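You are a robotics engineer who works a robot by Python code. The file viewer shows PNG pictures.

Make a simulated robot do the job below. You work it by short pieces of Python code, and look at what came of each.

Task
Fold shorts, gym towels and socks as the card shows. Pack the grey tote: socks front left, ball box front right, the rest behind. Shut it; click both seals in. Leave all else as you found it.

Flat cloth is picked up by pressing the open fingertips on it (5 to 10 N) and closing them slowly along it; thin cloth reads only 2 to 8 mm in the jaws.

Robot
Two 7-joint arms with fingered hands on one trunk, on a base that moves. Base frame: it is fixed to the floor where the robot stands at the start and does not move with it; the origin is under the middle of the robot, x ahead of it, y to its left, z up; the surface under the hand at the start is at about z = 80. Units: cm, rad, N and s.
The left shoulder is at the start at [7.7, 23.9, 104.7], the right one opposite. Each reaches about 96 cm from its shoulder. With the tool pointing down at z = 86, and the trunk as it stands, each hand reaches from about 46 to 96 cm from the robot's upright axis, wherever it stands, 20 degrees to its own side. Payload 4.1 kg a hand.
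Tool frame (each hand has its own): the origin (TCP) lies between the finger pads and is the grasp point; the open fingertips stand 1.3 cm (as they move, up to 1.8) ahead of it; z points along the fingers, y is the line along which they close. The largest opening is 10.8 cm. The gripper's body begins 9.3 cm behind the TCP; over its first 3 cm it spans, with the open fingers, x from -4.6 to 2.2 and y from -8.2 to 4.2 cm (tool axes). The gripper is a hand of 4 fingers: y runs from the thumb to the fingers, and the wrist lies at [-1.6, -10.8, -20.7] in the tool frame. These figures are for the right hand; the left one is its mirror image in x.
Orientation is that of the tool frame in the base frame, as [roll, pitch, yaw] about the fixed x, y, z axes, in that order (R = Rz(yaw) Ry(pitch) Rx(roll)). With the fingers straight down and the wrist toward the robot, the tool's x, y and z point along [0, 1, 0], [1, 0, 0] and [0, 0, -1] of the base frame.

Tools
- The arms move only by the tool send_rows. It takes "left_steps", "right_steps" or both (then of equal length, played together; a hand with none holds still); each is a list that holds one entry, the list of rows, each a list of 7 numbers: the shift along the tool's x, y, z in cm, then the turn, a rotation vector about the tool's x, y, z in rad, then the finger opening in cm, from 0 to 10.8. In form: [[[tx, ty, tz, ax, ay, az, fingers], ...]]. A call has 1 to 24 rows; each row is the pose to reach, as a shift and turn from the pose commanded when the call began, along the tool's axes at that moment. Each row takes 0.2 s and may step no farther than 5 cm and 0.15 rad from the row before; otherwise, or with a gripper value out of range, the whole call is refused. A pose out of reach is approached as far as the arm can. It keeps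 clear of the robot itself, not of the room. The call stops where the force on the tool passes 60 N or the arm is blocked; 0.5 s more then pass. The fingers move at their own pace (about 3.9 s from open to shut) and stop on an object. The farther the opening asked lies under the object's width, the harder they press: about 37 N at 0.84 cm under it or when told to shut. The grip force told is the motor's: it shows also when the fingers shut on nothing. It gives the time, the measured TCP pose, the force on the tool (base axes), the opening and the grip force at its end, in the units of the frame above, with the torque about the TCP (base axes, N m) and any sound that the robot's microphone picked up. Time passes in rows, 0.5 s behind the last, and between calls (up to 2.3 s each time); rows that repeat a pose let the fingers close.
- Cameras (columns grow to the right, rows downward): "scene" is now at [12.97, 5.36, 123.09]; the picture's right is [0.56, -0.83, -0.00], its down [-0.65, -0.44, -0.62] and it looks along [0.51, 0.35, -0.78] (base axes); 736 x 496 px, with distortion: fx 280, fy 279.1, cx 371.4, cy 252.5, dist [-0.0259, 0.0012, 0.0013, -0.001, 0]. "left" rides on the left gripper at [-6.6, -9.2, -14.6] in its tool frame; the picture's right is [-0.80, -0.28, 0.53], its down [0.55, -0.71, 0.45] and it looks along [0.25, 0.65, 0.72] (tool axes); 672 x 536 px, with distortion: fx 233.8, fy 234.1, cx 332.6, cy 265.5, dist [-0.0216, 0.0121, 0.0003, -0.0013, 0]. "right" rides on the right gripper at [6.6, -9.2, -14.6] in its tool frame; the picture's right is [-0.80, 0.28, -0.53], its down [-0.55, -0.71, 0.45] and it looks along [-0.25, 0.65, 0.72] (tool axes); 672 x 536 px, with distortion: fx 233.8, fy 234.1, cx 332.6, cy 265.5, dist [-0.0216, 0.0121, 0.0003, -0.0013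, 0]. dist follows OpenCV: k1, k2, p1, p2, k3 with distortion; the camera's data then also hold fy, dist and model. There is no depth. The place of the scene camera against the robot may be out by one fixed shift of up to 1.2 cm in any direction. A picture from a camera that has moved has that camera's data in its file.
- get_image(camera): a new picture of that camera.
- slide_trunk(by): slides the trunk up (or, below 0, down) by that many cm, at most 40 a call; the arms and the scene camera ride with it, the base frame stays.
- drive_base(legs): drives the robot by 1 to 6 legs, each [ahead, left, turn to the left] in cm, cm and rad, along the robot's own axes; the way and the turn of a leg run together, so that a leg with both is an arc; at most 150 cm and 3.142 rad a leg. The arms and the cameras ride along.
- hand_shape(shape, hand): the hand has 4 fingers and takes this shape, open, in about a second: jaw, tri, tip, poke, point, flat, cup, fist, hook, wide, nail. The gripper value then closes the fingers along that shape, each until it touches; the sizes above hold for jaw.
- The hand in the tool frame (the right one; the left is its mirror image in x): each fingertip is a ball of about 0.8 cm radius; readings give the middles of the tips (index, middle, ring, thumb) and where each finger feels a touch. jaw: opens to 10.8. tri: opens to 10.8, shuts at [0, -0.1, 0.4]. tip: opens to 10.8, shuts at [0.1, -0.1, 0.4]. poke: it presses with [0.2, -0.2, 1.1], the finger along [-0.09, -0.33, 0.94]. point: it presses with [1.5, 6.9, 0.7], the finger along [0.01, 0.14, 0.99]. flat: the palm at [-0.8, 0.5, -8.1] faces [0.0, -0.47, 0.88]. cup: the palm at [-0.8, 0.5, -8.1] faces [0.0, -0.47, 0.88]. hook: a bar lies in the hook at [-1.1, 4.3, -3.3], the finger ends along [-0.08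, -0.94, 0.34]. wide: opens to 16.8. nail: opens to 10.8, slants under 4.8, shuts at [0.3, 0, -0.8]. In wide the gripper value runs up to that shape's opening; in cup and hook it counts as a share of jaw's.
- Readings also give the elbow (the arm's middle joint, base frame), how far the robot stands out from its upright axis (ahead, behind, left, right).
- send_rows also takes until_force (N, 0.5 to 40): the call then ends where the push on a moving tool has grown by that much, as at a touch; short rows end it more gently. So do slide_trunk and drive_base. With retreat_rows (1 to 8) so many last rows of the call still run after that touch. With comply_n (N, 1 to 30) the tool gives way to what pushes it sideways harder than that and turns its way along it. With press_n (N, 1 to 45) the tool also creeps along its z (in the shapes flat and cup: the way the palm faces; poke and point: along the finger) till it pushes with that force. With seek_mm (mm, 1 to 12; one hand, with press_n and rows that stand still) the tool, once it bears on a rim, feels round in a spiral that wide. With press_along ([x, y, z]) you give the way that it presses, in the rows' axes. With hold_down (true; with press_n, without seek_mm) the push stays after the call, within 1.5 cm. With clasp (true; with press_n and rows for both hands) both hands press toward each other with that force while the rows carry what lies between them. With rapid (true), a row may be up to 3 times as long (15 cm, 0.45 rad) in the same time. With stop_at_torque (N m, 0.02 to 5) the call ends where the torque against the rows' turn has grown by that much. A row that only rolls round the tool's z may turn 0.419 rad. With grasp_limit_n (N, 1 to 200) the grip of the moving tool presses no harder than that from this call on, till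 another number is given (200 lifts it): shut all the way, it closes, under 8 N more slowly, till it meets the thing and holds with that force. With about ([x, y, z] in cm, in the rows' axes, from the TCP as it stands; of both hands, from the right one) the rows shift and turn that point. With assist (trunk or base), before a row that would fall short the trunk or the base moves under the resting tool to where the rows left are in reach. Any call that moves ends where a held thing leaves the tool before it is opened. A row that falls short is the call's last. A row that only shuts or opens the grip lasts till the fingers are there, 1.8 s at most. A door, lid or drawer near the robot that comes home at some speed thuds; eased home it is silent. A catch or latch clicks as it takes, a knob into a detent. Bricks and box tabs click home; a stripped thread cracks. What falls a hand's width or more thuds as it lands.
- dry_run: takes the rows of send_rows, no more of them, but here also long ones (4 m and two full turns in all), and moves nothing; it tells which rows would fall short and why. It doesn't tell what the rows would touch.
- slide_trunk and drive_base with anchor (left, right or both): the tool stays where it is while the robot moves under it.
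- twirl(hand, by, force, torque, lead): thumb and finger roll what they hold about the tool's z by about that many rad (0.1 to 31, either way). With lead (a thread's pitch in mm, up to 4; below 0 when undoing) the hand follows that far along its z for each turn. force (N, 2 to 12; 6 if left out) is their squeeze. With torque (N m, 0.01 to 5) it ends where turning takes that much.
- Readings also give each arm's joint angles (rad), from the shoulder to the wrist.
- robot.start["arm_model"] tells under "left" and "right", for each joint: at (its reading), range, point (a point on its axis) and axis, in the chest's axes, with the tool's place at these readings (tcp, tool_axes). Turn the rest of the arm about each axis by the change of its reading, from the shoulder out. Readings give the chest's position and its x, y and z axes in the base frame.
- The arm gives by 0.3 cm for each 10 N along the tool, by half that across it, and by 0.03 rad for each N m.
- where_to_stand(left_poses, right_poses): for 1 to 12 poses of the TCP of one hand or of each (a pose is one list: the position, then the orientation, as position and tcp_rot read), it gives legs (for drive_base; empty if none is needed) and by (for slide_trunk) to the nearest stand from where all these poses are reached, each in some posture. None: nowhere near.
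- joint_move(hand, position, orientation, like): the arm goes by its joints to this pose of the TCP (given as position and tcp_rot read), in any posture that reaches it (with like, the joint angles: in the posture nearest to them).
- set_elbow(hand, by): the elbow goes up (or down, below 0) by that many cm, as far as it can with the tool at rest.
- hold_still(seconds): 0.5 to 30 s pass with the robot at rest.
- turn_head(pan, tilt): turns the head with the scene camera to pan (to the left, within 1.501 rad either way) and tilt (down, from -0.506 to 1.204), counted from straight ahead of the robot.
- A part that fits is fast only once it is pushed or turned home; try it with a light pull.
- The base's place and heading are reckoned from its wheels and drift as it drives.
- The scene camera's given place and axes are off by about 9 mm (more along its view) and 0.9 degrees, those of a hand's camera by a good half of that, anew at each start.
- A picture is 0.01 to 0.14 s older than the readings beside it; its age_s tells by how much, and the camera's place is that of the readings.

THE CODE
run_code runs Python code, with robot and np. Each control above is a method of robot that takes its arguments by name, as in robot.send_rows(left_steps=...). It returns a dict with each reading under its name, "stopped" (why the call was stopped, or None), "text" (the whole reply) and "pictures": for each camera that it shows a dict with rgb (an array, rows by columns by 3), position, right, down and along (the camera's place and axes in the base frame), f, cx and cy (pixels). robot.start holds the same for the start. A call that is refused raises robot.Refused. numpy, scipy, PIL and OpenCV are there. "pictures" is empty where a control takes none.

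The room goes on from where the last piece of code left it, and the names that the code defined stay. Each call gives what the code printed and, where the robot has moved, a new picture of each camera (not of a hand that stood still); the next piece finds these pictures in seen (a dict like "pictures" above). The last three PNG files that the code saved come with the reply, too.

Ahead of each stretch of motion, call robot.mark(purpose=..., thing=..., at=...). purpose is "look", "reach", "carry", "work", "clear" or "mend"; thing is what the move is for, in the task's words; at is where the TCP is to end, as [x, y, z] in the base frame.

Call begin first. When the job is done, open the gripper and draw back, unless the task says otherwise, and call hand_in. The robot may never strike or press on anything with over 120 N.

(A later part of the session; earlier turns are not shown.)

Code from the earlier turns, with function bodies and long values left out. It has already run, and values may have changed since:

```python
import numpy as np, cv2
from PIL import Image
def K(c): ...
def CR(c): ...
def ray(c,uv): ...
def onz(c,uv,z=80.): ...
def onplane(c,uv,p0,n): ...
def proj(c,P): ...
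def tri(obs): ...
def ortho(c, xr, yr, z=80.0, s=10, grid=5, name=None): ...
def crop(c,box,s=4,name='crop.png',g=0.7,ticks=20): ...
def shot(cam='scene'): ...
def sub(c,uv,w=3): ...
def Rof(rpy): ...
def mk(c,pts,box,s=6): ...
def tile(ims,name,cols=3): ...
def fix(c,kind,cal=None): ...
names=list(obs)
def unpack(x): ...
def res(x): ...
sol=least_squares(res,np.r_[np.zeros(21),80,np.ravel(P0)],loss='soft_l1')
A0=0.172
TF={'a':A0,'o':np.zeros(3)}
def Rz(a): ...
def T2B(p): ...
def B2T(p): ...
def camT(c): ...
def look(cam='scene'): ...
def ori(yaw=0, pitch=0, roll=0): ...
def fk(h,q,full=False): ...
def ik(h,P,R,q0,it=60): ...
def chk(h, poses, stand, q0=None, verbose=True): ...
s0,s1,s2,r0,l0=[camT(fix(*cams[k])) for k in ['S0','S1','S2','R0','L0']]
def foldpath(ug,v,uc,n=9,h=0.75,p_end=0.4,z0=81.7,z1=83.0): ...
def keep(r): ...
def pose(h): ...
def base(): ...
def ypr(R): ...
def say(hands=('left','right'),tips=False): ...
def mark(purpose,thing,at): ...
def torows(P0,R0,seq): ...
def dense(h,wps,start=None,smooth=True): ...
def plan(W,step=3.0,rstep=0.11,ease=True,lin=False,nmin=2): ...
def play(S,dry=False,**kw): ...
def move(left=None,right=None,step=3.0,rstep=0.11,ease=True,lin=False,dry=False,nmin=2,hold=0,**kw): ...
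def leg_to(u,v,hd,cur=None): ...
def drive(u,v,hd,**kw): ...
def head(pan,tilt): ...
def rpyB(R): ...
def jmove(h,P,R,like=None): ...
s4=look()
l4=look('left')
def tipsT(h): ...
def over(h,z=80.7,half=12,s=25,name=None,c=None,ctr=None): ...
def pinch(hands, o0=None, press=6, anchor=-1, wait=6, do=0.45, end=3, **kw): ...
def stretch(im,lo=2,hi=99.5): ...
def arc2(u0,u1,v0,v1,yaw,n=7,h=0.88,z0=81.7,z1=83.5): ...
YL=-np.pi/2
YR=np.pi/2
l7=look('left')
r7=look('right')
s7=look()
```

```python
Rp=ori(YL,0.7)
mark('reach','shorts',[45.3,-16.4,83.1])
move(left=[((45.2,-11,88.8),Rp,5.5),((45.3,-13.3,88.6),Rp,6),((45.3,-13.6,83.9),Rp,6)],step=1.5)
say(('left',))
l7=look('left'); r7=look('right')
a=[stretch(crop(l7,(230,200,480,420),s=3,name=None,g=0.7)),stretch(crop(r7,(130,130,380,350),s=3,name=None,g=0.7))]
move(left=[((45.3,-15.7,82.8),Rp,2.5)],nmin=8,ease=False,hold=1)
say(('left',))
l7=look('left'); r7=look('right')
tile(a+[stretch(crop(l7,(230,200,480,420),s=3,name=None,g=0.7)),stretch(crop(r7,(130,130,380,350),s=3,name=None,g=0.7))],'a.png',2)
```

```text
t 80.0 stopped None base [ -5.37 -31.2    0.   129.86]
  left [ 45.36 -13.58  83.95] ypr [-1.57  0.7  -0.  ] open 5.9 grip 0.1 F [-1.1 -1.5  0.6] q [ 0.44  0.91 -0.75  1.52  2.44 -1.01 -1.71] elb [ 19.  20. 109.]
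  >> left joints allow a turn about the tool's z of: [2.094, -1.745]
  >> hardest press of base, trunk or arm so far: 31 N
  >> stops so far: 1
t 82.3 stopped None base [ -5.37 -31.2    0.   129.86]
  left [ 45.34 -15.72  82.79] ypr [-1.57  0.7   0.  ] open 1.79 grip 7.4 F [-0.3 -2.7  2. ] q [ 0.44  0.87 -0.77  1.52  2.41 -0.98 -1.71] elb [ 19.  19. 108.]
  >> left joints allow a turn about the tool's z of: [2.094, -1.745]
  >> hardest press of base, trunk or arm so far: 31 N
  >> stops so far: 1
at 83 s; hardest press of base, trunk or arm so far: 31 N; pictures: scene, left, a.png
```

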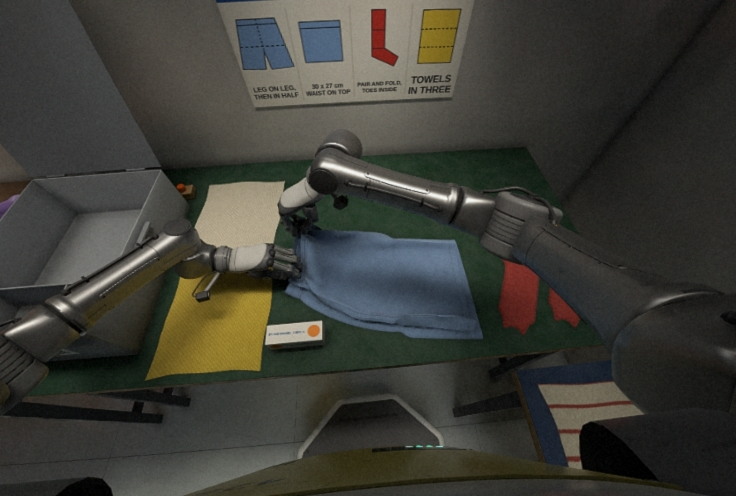

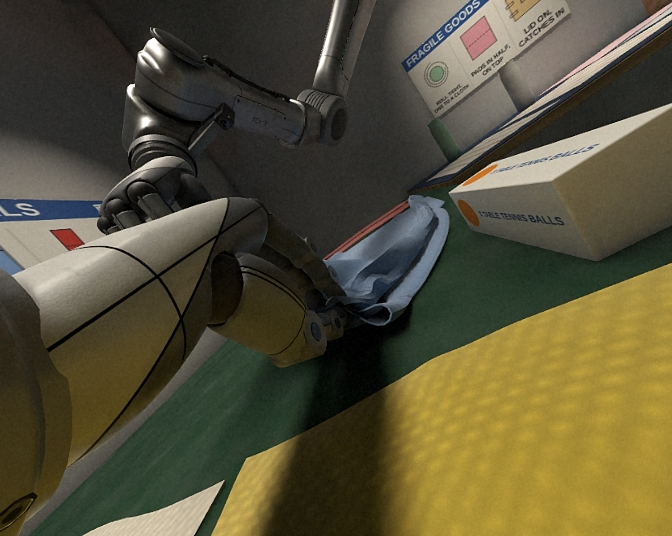

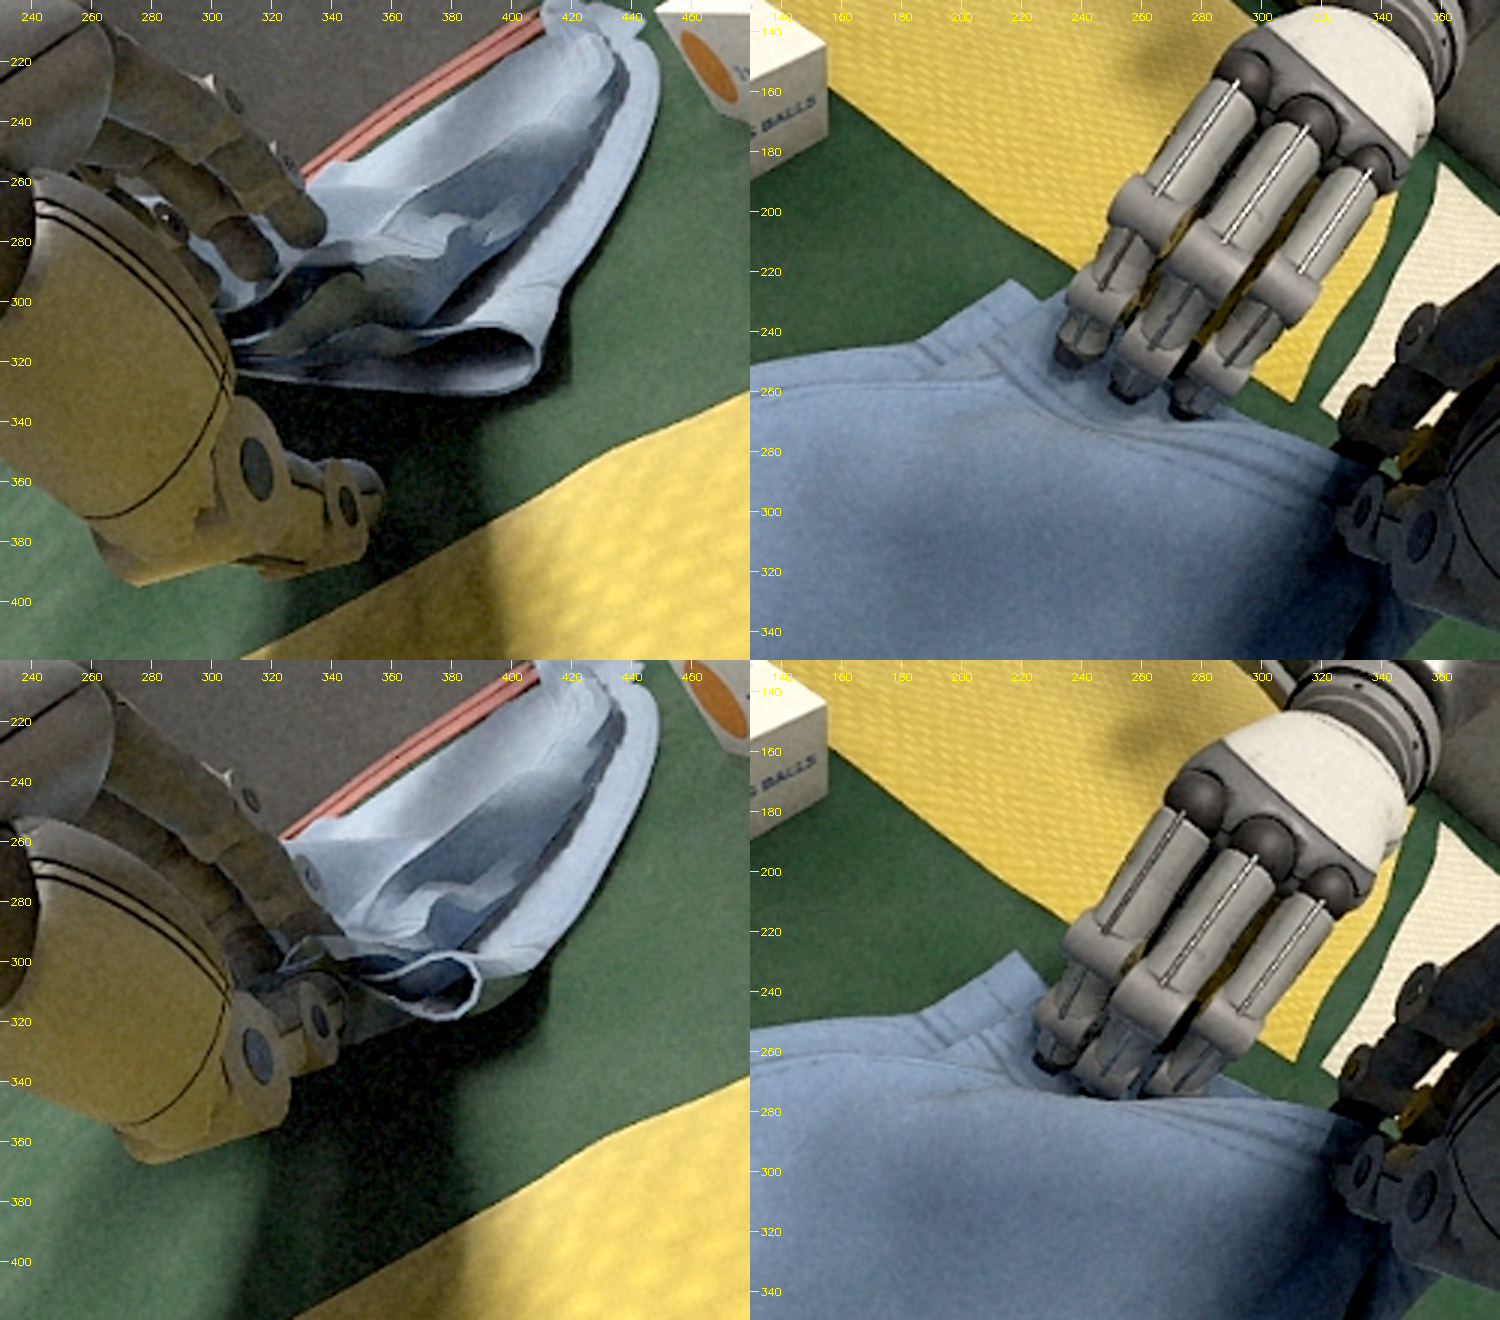

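```python
mark('work','shorts',[42.6,-36.5,100])
move(left=[((45.3,-16.6,83.2),Rp,0)],nmin=2,ease=False,hold=3)
say(('left',),tips=True)
move(left=[((43.6,-18.5,88.5),ori(YL,0.6)),((42.8,-24,95.5),ori(YL,0.45)),((42.3,-36.5,100),ori(YL,0.1))],
     right=[((53.4,-20.8,91.8),ori(YR)),((53.2,-24.5,96),ori(YR)),((52.8,-36.5,100),ori(YR,0.1))],step=2.2)
say()
```

```text
t 84.1 stopped None base [ -5.37 -31.2    0.   129.86]
  left [ 45.21 -16.53  83.22] ypr [-1.57  0.7   0.  ] open 0.57 grip 36.7 F [-1.2 -1.7  1. ] q [ 0.44  0.87 -0.77  1.55  2.4  -0.96 -1.69] elb [ 19.  19. 108.]
    tips [[-0.79, 1.11, 0.4], [0.85, 1.08, 0.27], [2.71, 0.69, 0.03], [-0.19, -0.46, 0.14]]
  >> left_mean force: [-0.86, -1.82, 0.97]
  >> right_mean force: [-1.49, 0.52, -1.83]
  >> left joints allow a turn about the tool's z of: [2.269, -1.571]
  >> hardest press of base, trunk or arm so far: 31 N
  >> stops so far: 1
t 88.3 stopped None base [ -5.37 -31.2    0.   129.69]
  left [ 42.4  -36.59  99.9 ] ypr [-1.57  0.09 -0.  ] open 0.0 grip 37.2 F [ 2.3 -1.8 -0.1] q [ 1.26  0.79 -1.47  2.2   1.15 -0.66  0.19] elb [ 38.  10. 126.]
  right [ 52.78 -36.49 100.07] ypr [1.57 0.1  0.  ] open 0.42 grip 37.0 F [-2.3 -0.1 -0.4] q [ 0.84  0.71 -0.76  1.92  1.47 -1.21 -0.46] elb [ 32. -74. 113.]
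  >> left joints allow a turn about the tool's z of: [1.745, -2.443]
  >> right joints allow a turn about the tool's z of: [1.571, -2.618]
  >> hardest press of base, trunk or arm so far: 31 N
  >> stops so far: 1
at 88 s; hardest press of base, trunk or arm so far: 31 N; pictures: scene, right, left
```

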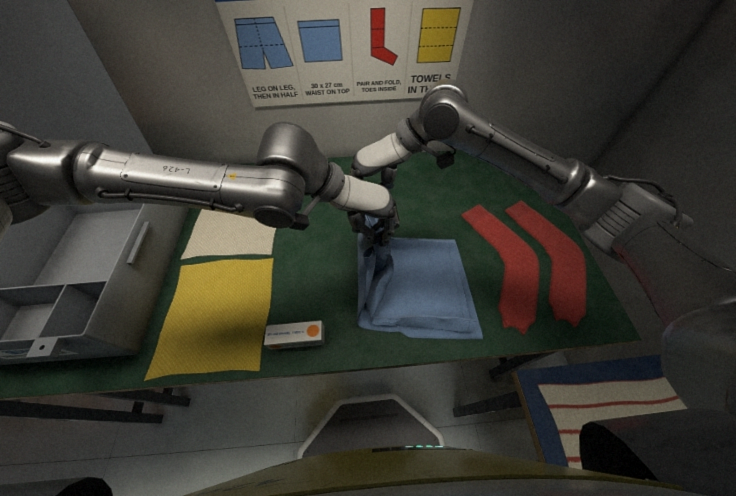

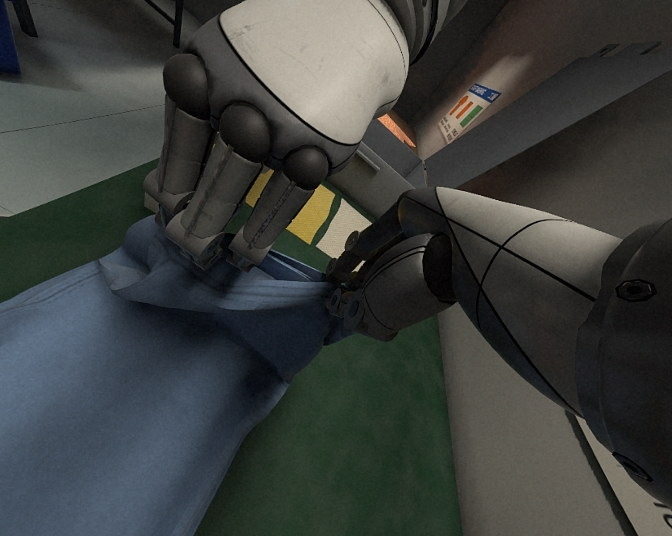

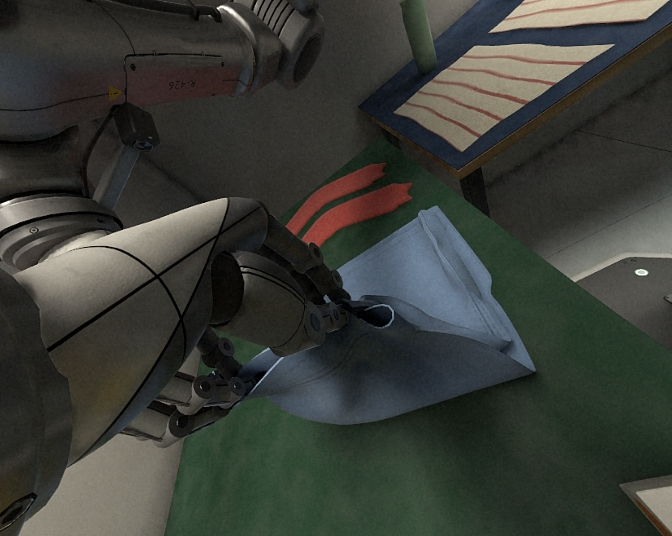

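```python
mark('work','shorts',[41.7,-57,83.8])
L=[((42,-48.5,95.5),ori(YL,-0.1)),((41.7,-54.5,88.5),ori(YL,-0.2)),((41.7,-57,83.8),ori(YL,-0.25))]
R=[((52.5,-48.5,95.5),ori(YR,0.25)),((52.2,-54.5,88.5),ori(YR,0.35)),((52.2,-57,83.8),ori(YR,0.4))]
move(left=L,right=R,dry=True)
move(left=L,right=R,step=2.0)
say()
l7=look('left'); r7=look('right'); s7=look()
tile([ortho(c,(18,66),(-72,-24),z=81.3,s=14) for c in (s7,l7,r7)],'a.png',2)
```

```text
every row is in reach
left fingertips at the last pose, as now bent (base frame): [[50.1, -50.2, 83.1], [51.9, -49.6, 83.3], [53.6, -48.8, 83.7], [50.7, -48.8, 83.7]]
right fingertips at the last pose, as now bent (base frame): [[60.0, -46.0, 83.8], [62.0, -45.9, 83.8], [63.9, -46.3, 84.0], [60.9, -47.1, 83.9]]
t 92.2 stopped None base [ -5.37 -31.2    0.   129.75]
  left [ 41.71 -57.19  83.83] ypr [-1.57 -0.25  0.  ] open 0.0 grip 36.9 F [-0.1  0.8  0.4] q [ 1.31 -0.01 -1.65  1.38  1.2  -0.84  0.19] elb [ 38. -19. 118.]
  right [ 52.17 -57.05  83.75] ypr [ 1.57  0.4  -0.01] open 0.23 grip 37.4 F [-1.4 -0.3  0.8] q [ 0.46  0.8  -0.47  1.43  1.93 -1.27 -1.41] elb [ 20. -80. 107.]
  >> left joints allow a turn about the tool's z of: [0.698, -1.396]
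  >> right joints allow a turn about the tool's z of: [1.396, -2.094]
  >> hardest press of base, trunk or arm so far: 31 N
  >> stops so far: 1
at 92 s; hardest press of base, trunk or arm so far: 31 N; pictures: scene, right, left, a.png
```

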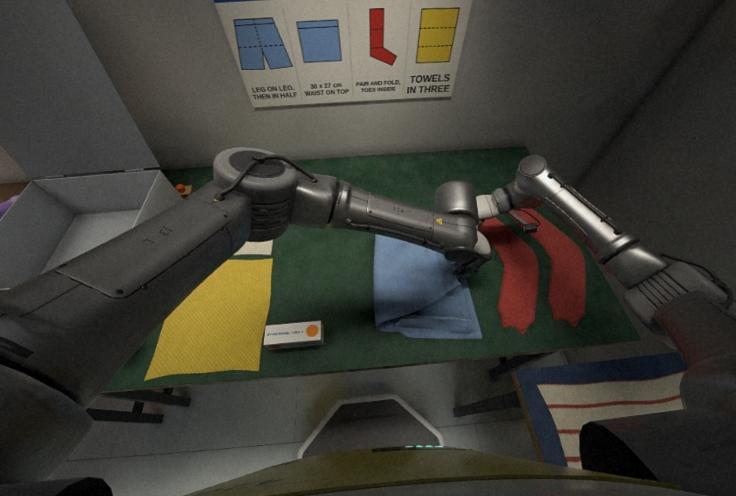

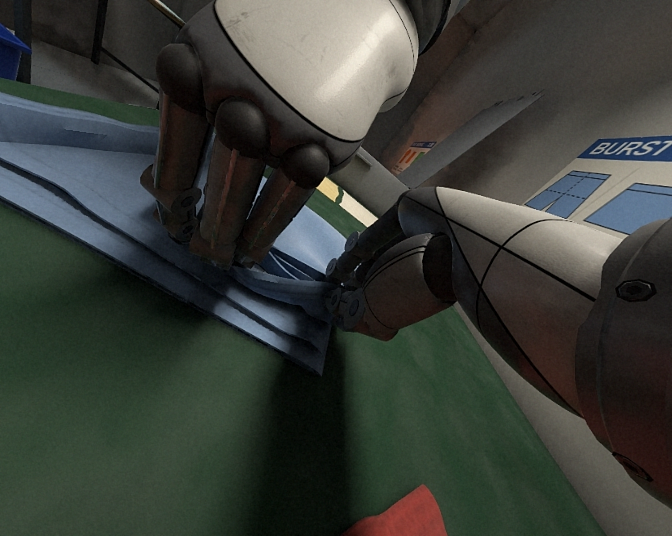

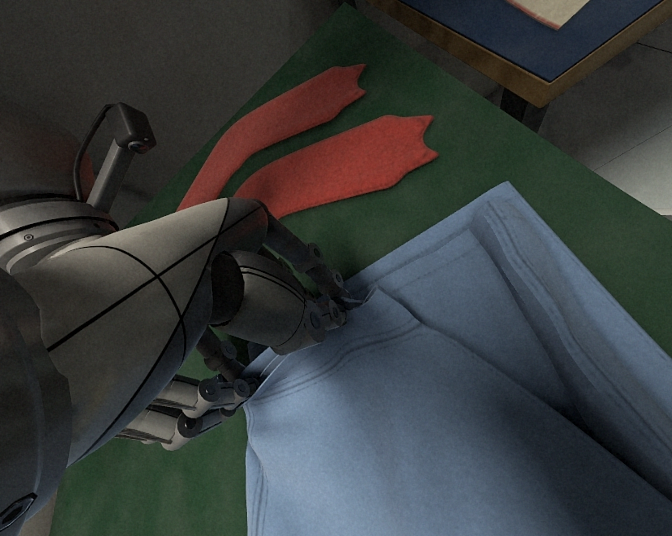

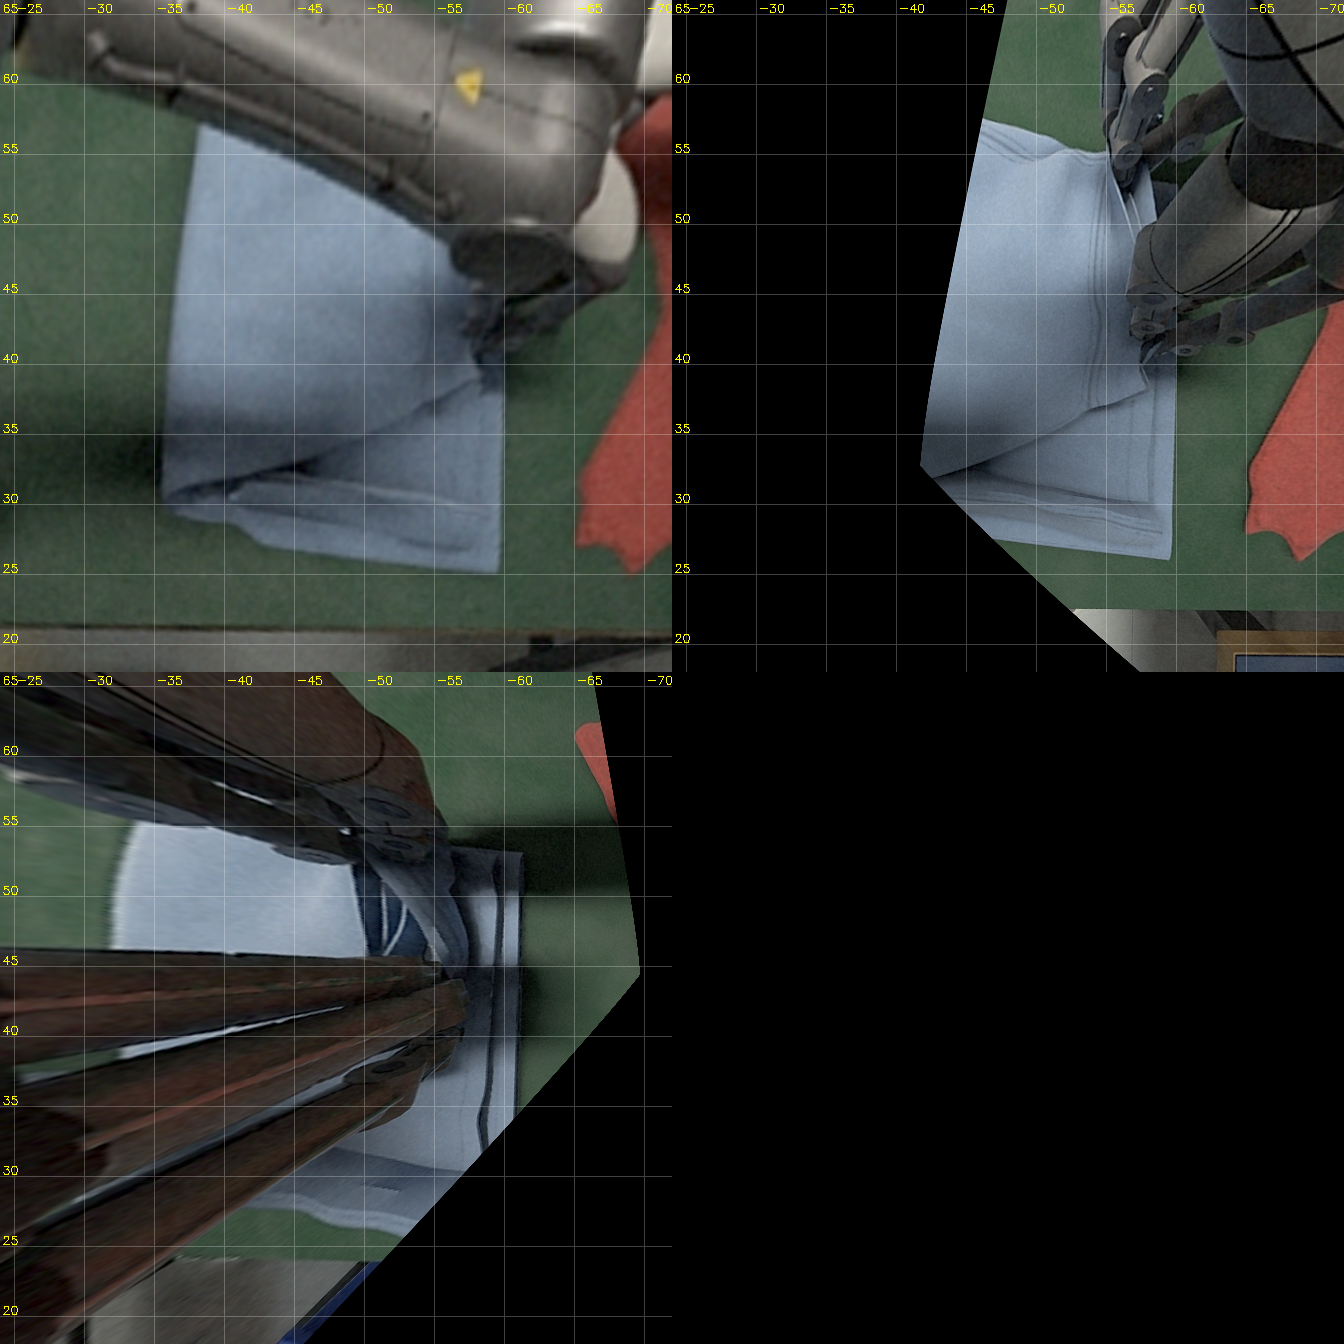

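```python
mark('clear','shorts',[42,-50,96])
move(left=[((41.7,-57.8,83.7),ori(YL,-0.2),0),((41.7,-59.5,83.7),ori(YL,0),4)],right=[((52.2,-57.8,83.7),ori(YR,0.3),0),((52.2,-59.5,83.7),ori(YR,0.1),4)],nmin=10,ease=False)
move(left=[((41.7,-62.8,83.7),ori(YL,0),4),((41.7,-63.5,87),ori(YL,0.05),4),((42,-52,96),ori(-1.3,0.1),4)],right=[((52.2,-62.8,83.7),ori(YR,0.1),4),((52.2,-64,87),ori(YR,0.1),4),((54,-64,96),ori(1.2,0.1),4)],step=2.0)
say()
l7=look('left'); r7=look('right'); s7=look()
tile([ortho(c,(18,66),(-72,-24),z=81.3,s=14) for c in (s7,l7,r7)],'a.png',2)
```

```text
t 99.5 stopped None base [ -5.37 -31.2    0.   129.78]
  left [ 41.93 -51.96  96.  ] ypr [-1.3  0.1  0. ] open 3.82 grip 0.1 F [-1.3 -2.4 -0.9] q [ 1.14  0.34 -1.44  1.94  0.68 -0.9   0.68] elb [ 39.  -5. 116.]
  right [ 53.89 -63.93  96.12] ypr [ 1.2  0.1 -0. ] open 3.93 grip 0.1 F [0.3 0.4 0.6] q [ 0.49  1.12 -0.49  1.85  1.66 -1.07 -0.69] elb [ 18. -88. 116.]
  >> left joints allow a turn about the tool's z of: [3.491, -1.571]
  >> right joints allow a turn about the tool's z of: [2.269, -2.793]
  >> hardest press of base, trunk or arm so far: 31 N
  >> stops so far: 1
at 100 s; hardest press of base, trunk or arm so far: 31 N; pictures: scene, right, left, a.png
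```

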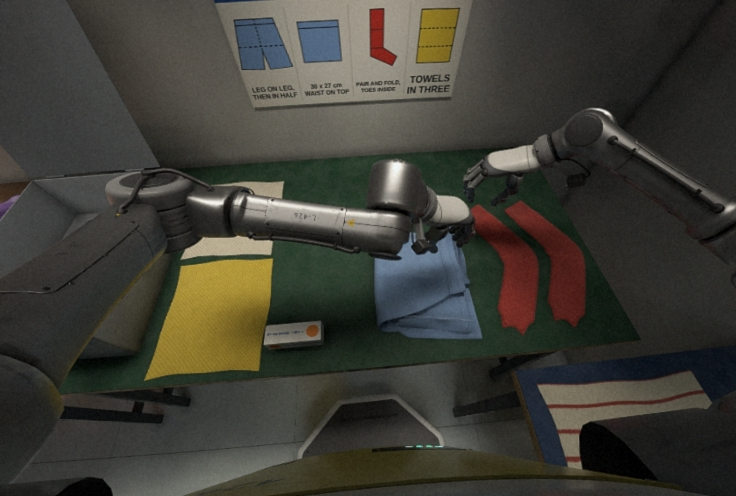

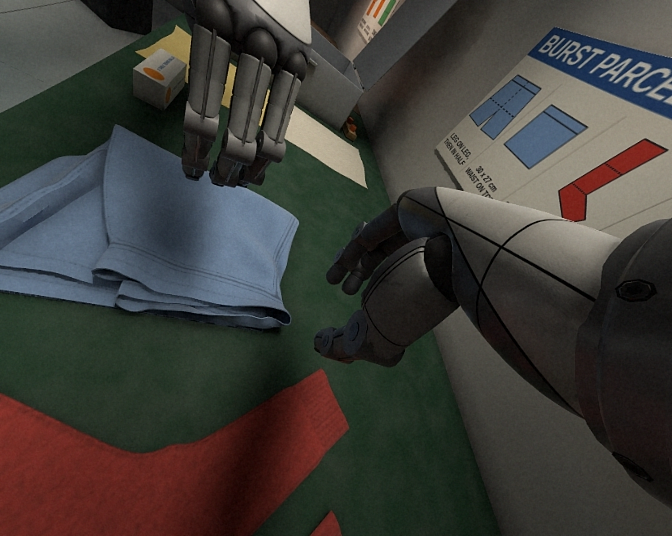

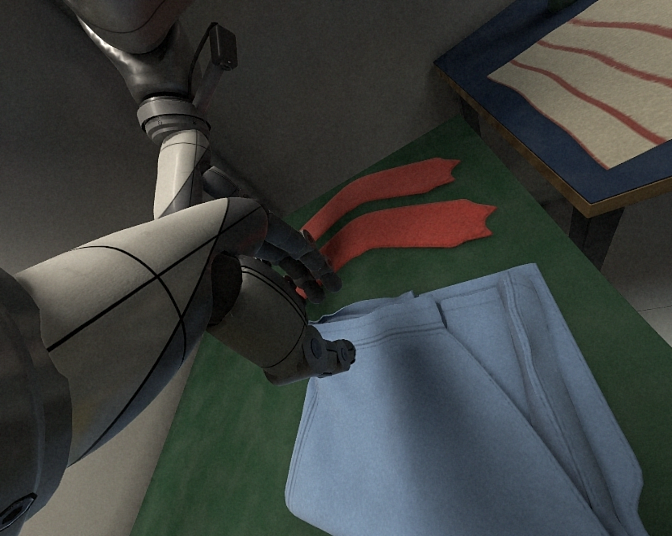

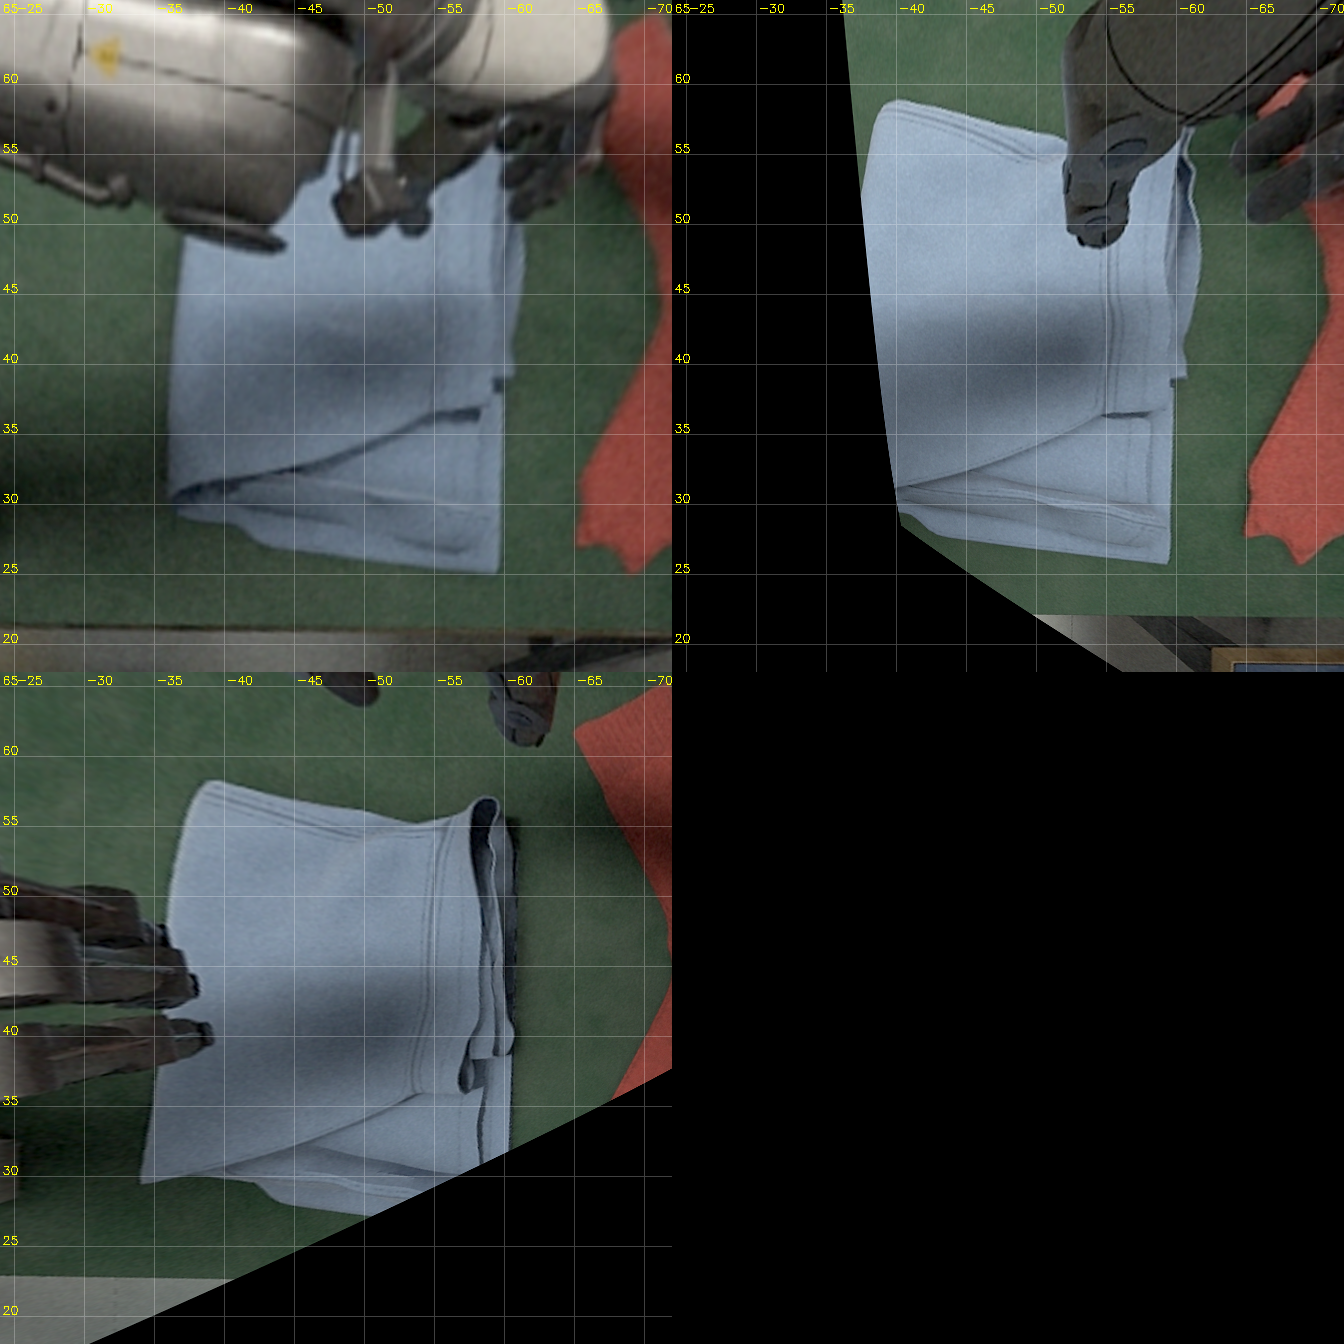

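```python
qn=[1.0,0.7,-1.0,1.7,0.6,-1.3,1.14]
for stand,us in (((0,-4,0,128),(57,72,81,62)),((-28,-4,0,128),(26,41,50,31))):
    print(stand)
    chk('left',[(np.array([u,11.7,81.5]),ori(0)) for u in us],stand,q0=qn)
    chk('right',[(np.array([u,-5.5,81.5]),ori(0.15,0,0.1)) for u in us],stand,q0=qn)
print(ori(0,0,0.1)@np.array([6.6,-9.2,-14.6]),ori(0,0,-0.1)@np.array([6.6,-9.2,-14.6]),ori(0.15,0,0)@np.array([6.6,-9.2,-14.6]))
print('handle',tri([(s0,(361,196)),(l4,(386,399))]),tri([(s0,(364,196.5)),(s2,(378,399.5)),(s4,(60,302))]))
Image.fromarray(stretch(crop(l4,(320,290,420,420),s=8,name=None,g=0.8))).save('a.png')
```

```text
(0, -4, 0, 128)
left [57.  11.7 81.5] err 0.0 0.00 q [ 0.57  0.75 -1.17  1.95  0.17 -1.27  1.37] margin 0.57 j3 elbow [ 28.  42. 105.]
left [72.  11.7 81.5] err 0.0 0.00 q [ 0.79  0.61 -1.14  1.46  0.39 -1.04  1.19] margin 0.97 j5 elbow [ 36.  35. 107.]
left [81.  11.7 81.5] err 0.0 0.00 q [ 0.95  0.44 -1.15  1.01  0.57 -0.85  1.  ] margin 0.85 j1 elbow [ 40.  28. 110.]
left [62.  11.7 81.5] err 0.0 0.00 q [ 0.64  0.71 -1.15  1.81  0.25 -1.2   1.31] margin 0.71 j3 elbow [ 31.  40. 105.]
right [57.  -5.5 81.5] err 0.0 0.00 q [ 0.66  0.51 -1.24  1.83  0.18 -1.24  1.36] margin 0.68 j3 elbow [ 32. -41. 102.]
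right [72.  -5.5 81.5] err 0.0 0.00 q [ 0.88  0.39 -1.19  1.33  0.43 -0.96  1.16] margin 0.79 j1 elbow [ 39. -35. 106.]
right [81.  -5.5 81.5] err 0.0 0.00 q [ 1.05  0.22 -1.2   0.81  0.69 -0.73  0.92] margin 0.62 j1 elbow [ 42. -27. 110.]
right [62.  -5.5 81.5] err 0.0 0.00 q [ 0.75  0.49 -1.23  1.69  0.27 -1.15  1.33] margin 0.83 j3 elbow [ 35. -40. 104.]
(-28, -4, 0, 128)
left [26.  11.7 81.5] err 0.0 0.00 q [ 0.52  0.77 -1.18  2.03  0.12 -1.31  1.4 ] margin 0.49 j3 elbow [ -1.  43. 104.]
left [41.  11.7 81.5] err 0.0 0.00 q [ 0.75  0.64 -1.14  1.57  0.35 -1.09  1.24] margin 0.92 j5 elbow [  6.  37. 107.]
left [50.  11.7 81.5] err 0.0 0.00 q [ 0.9   0.51 -1.15  1.18  0.5  -0.92  1.08] margin 0.91 j1 elbow [ 11.  31. 109.]
left [31.  11.7 81.5] err 0.0 0.00 q [ 0.59  0.73 -1.15  1.89  0.2  -1.24  1.34] margin 0.62 j3 elbow [  1.  41. 105.]
right [26.  -5.5 81.5] err 0.0 0.00 q [ 0.63  0.52 -1.26  1.91  0.14 -1.29  1.39] margin 0.61 j3 elbow [  3. -42. 101.]
right [41.  -5.5 81.5] err 0.0 0.00 q [ 0.83  0.42 -1.19  1.45  0.38 -1.02  1.22] margin 0.83 j1 elbow [ 10. -37. 106.]
right [50.  -5.5 81.5] err 0.0 0.00 q [ 0.98  0.29 -1.19  1.02  0.57 -0.82  1.03] margin 0.69 j1 elbow [ 13. -31. 109.]
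right [31.  -5.5 81.5] err 0.0 0.00 q [ 0.69  0.5  -1.22  1.77  0.22 -1.21  1.34] margin 0.74 j3 elbow [  5. -41. 103.]
[-9.2   5.11 15.19] [-9.2   8.02 13.87] [-10.08   5.15  14.6 ]
handle (array([46.23, 19.67, 92.03]), [0.11017514854849952, 0.11017514854849948]) (array([46.47, 19.12, 91.7 ]), [0.14102297523452179, 0.04232996332829101, 0.09934843322130027])
at 100 s; hardest press of base, trunk or arm so far: 31 N; pictures: a.png
```

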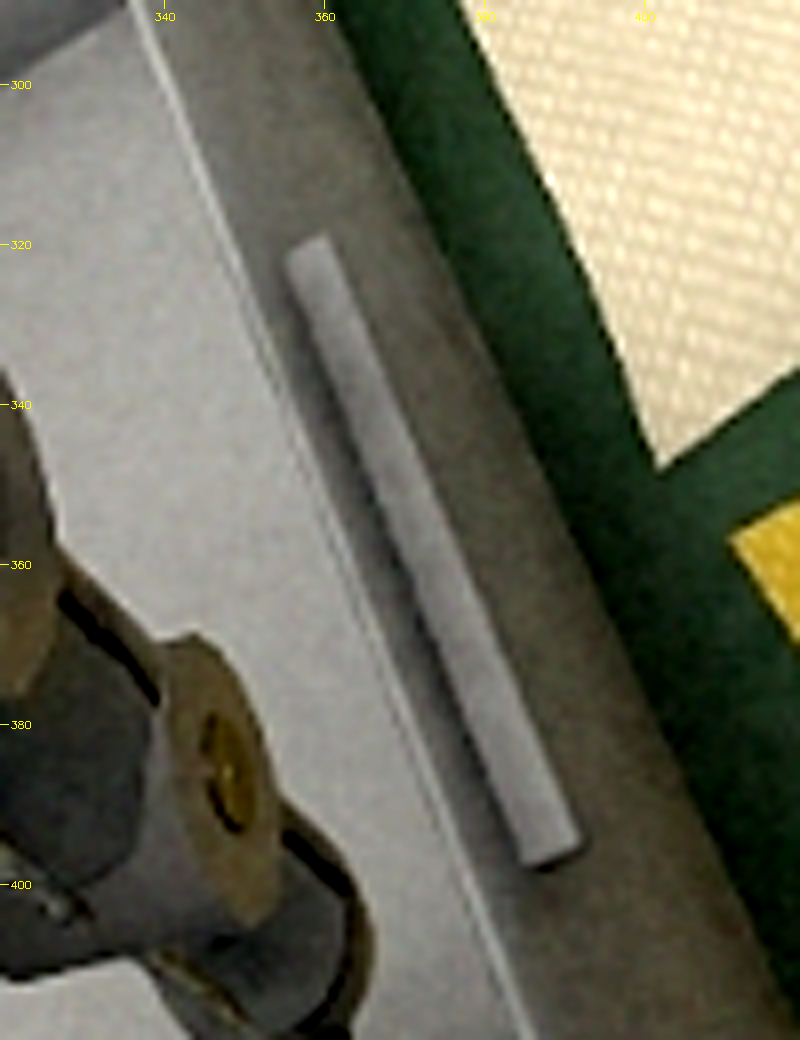

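```python
mark('reach','white gym towel',[57.3,11.7,88])
drive(1,-5,0)
RL_=ori(0); RR_=ori(0.15,0,0.08)
L=[((54,-2,94),ori(-0.45),3.2),((57.3,11.3,88),RL_,3.2)]
R=[((58,-18,94),ori(0.5),3.2),((56.7,-5.7,88),RR_,3.2)]
move(left=L,right=R,dry=True)
move(left=L,right=R,step=3.2,rstep=0.12)
say()
tile([over('left',z=80.2),over('right',z=80.2)],'a.png',2)
```

```text
every row is in reach
left fingertips at the last pose, as now bent (base frame): [[57.3, 20.6, 87.6], [57.0, 22.4, 87.6], [56.8, 24.1, 87.9], [51.7, 20.7, 87.7]]
right fingertips at the last pose, as now bent (base frame): [[59.1, 5.7, 87.7], [59.8, 4.2, 87.5], [60.4, 2.3, 87.8], [54.2, 3.0, 87.7]]
t 106.1 stopped None base [  1.33  -5.     0.   129.76]
  left [57.27 11.29 87.95] ypr [-0.  0. -0.] open 3.2 grip 0.0 F [-1.1 -0.8  0.4] q [ 0.65  0.85 -1.21  2.11  0.24 -1.35  1.44] elb [ 31.  43. 110.]
  right [56.73 -5.74 88.01] ypr [0.15 0.   0.08] open 3.3 grip 0.0 F [-0.4  0.2  1.3] q [ 0.46  0.31 -0.93  1.94  0.07 -1.49  1.01] elb [ 28. -37.  98.]
  >> left joints allow a turn about the tool's z of: [1.222, -0.698]
  >> right joints allow a turn about the tool's z of: [0.698, -4.363]
  >> hardest press of base, trunk or arm so far: 31 N
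  >> stops so far: 1
at 106 s; hardest press of base, trunk or arm so far: 31 N; pictures: scene, right, left, a.png
```

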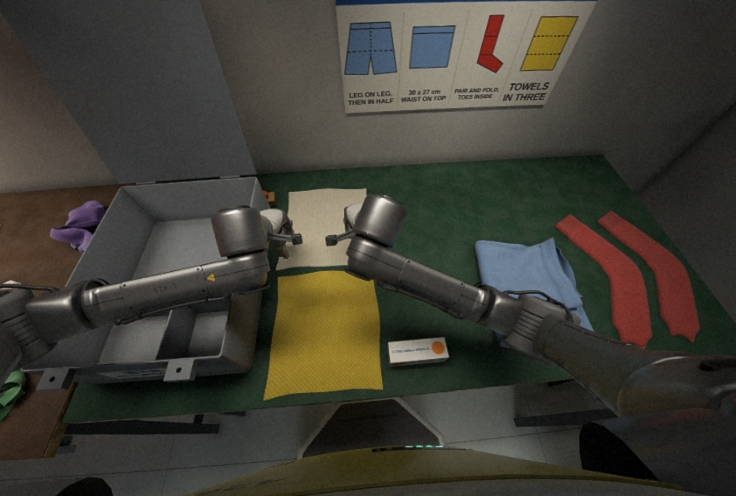

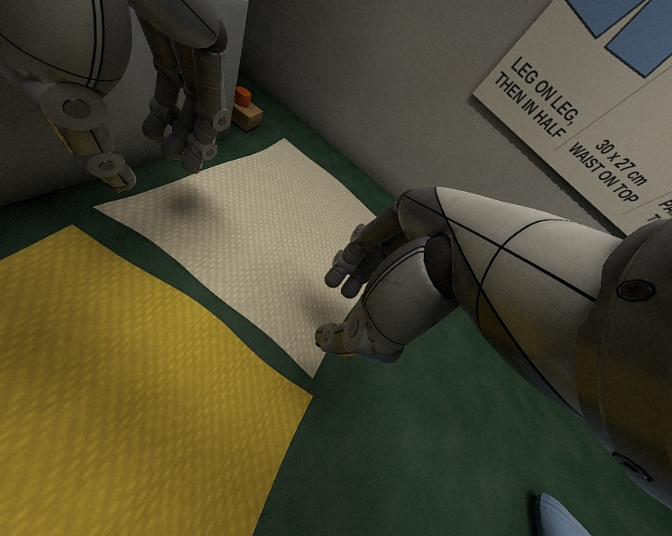

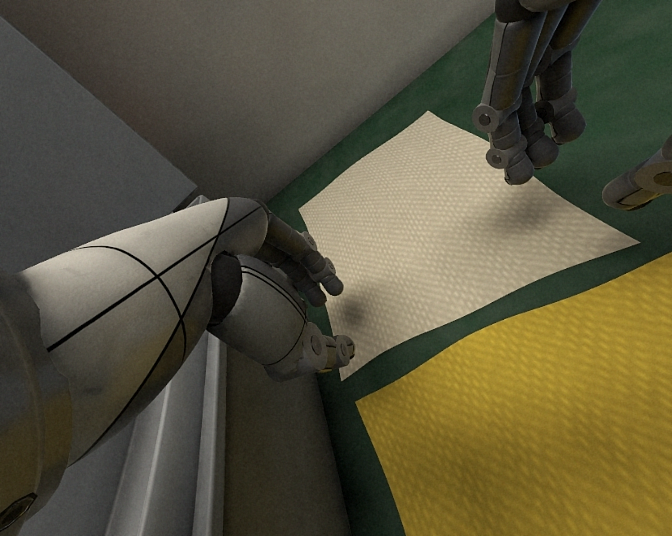

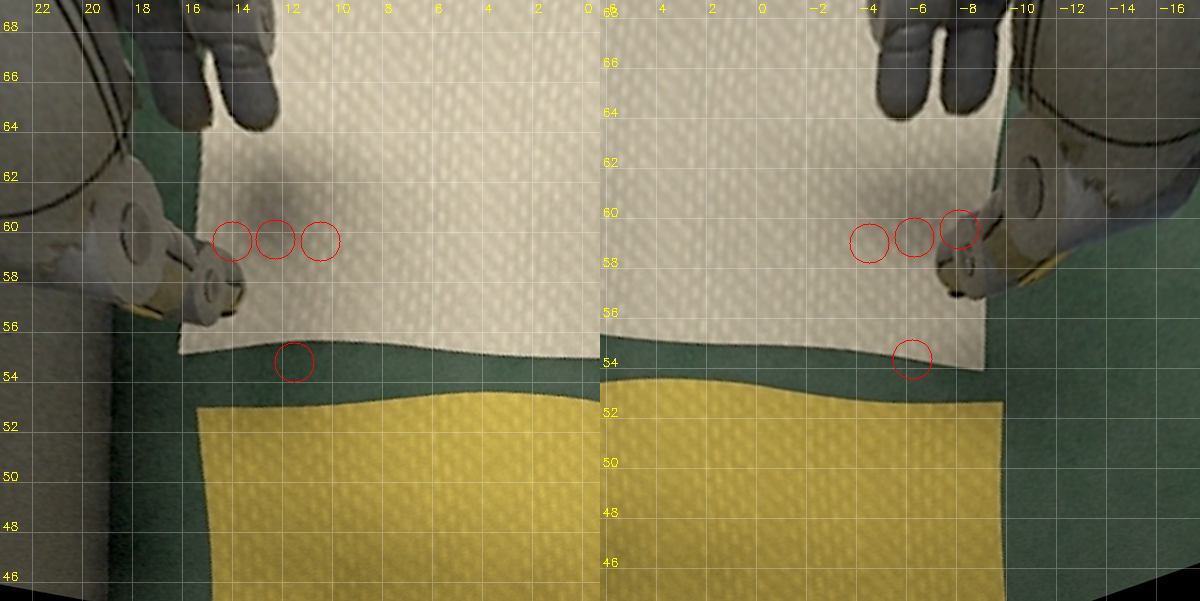

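```python
def Tref(p): return np.array(p,float)@Rz(A0)
REF={n:Tref(p) for n,p in zip(names,unpack(sol.x)[2])}
REF['yNL']=onz(s0,[tuple(sub(s0,(312,362)))],80.2)[0]
REF['tblFR']=onz(s4,[(729,402)],80.05)[0]; REF['tblBR']=onz(s4,[(539,173)],80.05)[0]
print({k:v.round(1).tolist() for k,v in REF.items()})
def register(pairs,apply=True):
    M=np.array([m[:2] for m,_ in pairs]); Q=np.array([q[:2] for _,q in pairs])
    mc,qc=M.mean(0),Q.mean(0); H=(Q-qc).T@(M-mc); a=np.arctan2(H[0,1]-H[1,0],H[0,0]+H[1,1])
    R2=Rz(a)[:2,:2]; t=mc-R2@qc   # measured = R2 ref + t
    print('rot %.4f shift at centre'%a,mc-qc,'resid',(M-(Q@R2.T+t)).round(2).tolist())
    if apply:
        TF['o']=T2B([t[0],t[1],0]); TF['a']+=a
s8=look()
def feat(c,n,subpix=True,w=3):
    uv=proj(c,REF[n]+np.array(SH))[0]
    if subpix: uv=sub(c,uv,w)
    return onz(c,[uv],REF[n][2])[0],uv
SH=(0.8,-1,0)
ims=[];pairs=[]
for n in ('wNL','wFL','wFR','yFL','yNL','yNR','holeR','holeL','tRR'):
    m,uv=feat(s8,n,subpix=n[0] in 'wy'); print(n,m-REF[n],uv)
    b=(int(uv[0])-20,int(uv[1])-20,int(uv[0])+20,int(uv[1])+20)
    ims.append(mk(s8,[m],b,s=8))
tile(ims,'a.png',5)
```

```text
{'wNL': [54.1, 17.2, 80.2], 'wFL': [83.2, 15.8, 80.2], 'wFR': [82.6, -9.2, 80.2], 'wNR': [53.4, -8.0, 80.2], 'yFL': [51.9, 16.4, 80.2], 'yFR': [52.1, -8.8, 80.2], 'yNR': [22.9, -8.6, 80.2], 'sWF': [76.2, -12.5, 81.2], 'sWN': [37.4, -12.5, 81.1], 'sFi': [60.2, -60.0, 80.4], 'sNi': [53.5, -60.3, 80.6], 'tRR': [74.3, 20.0, 94.9], 'tT': [43.5, 35.5, 89.2], 'hR': [75.3, 24.3, 95.1], 'hR2': [74.8, 29.4, 95.3], 'holeR': [27.0, 26.7, 94.9], 'holeL': [27.0, 48.8, 94.9], 'yNL': [22.7, 16.5, 80.2], 'tblFR': [21.1, -97.1, 80.0], 'tblBR': [92.6, -97.8, 80.0]}
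wNL [ 1.07 -1.07  0.  ] [275.16 269.53]
wFL [ 1.   -1.41  0.  ] [288.33 191.58]
wFR [ 0.72 -1.47  0.  ] [365.61 187.73]
yFL [ 0.95 -1.04  0.  ] [277.36 276.82]
yNL [ 0.92 -0.43  0.  ] [262.64 400.13]
yNR [ 0.55 -0.56  0.  ] [382.59 388.88]
holeR [ 0.8 -1.   0. ] [180.65 370.86]
holeL [ 0.8 -1.   0. ] [ 52.63 382.06]
tRR [ 0.8 -1.   0. ] [254.33 177.74]
at 106 s; hardest press of base, trunk or arm so far: 31 N; pictures: a.png
```

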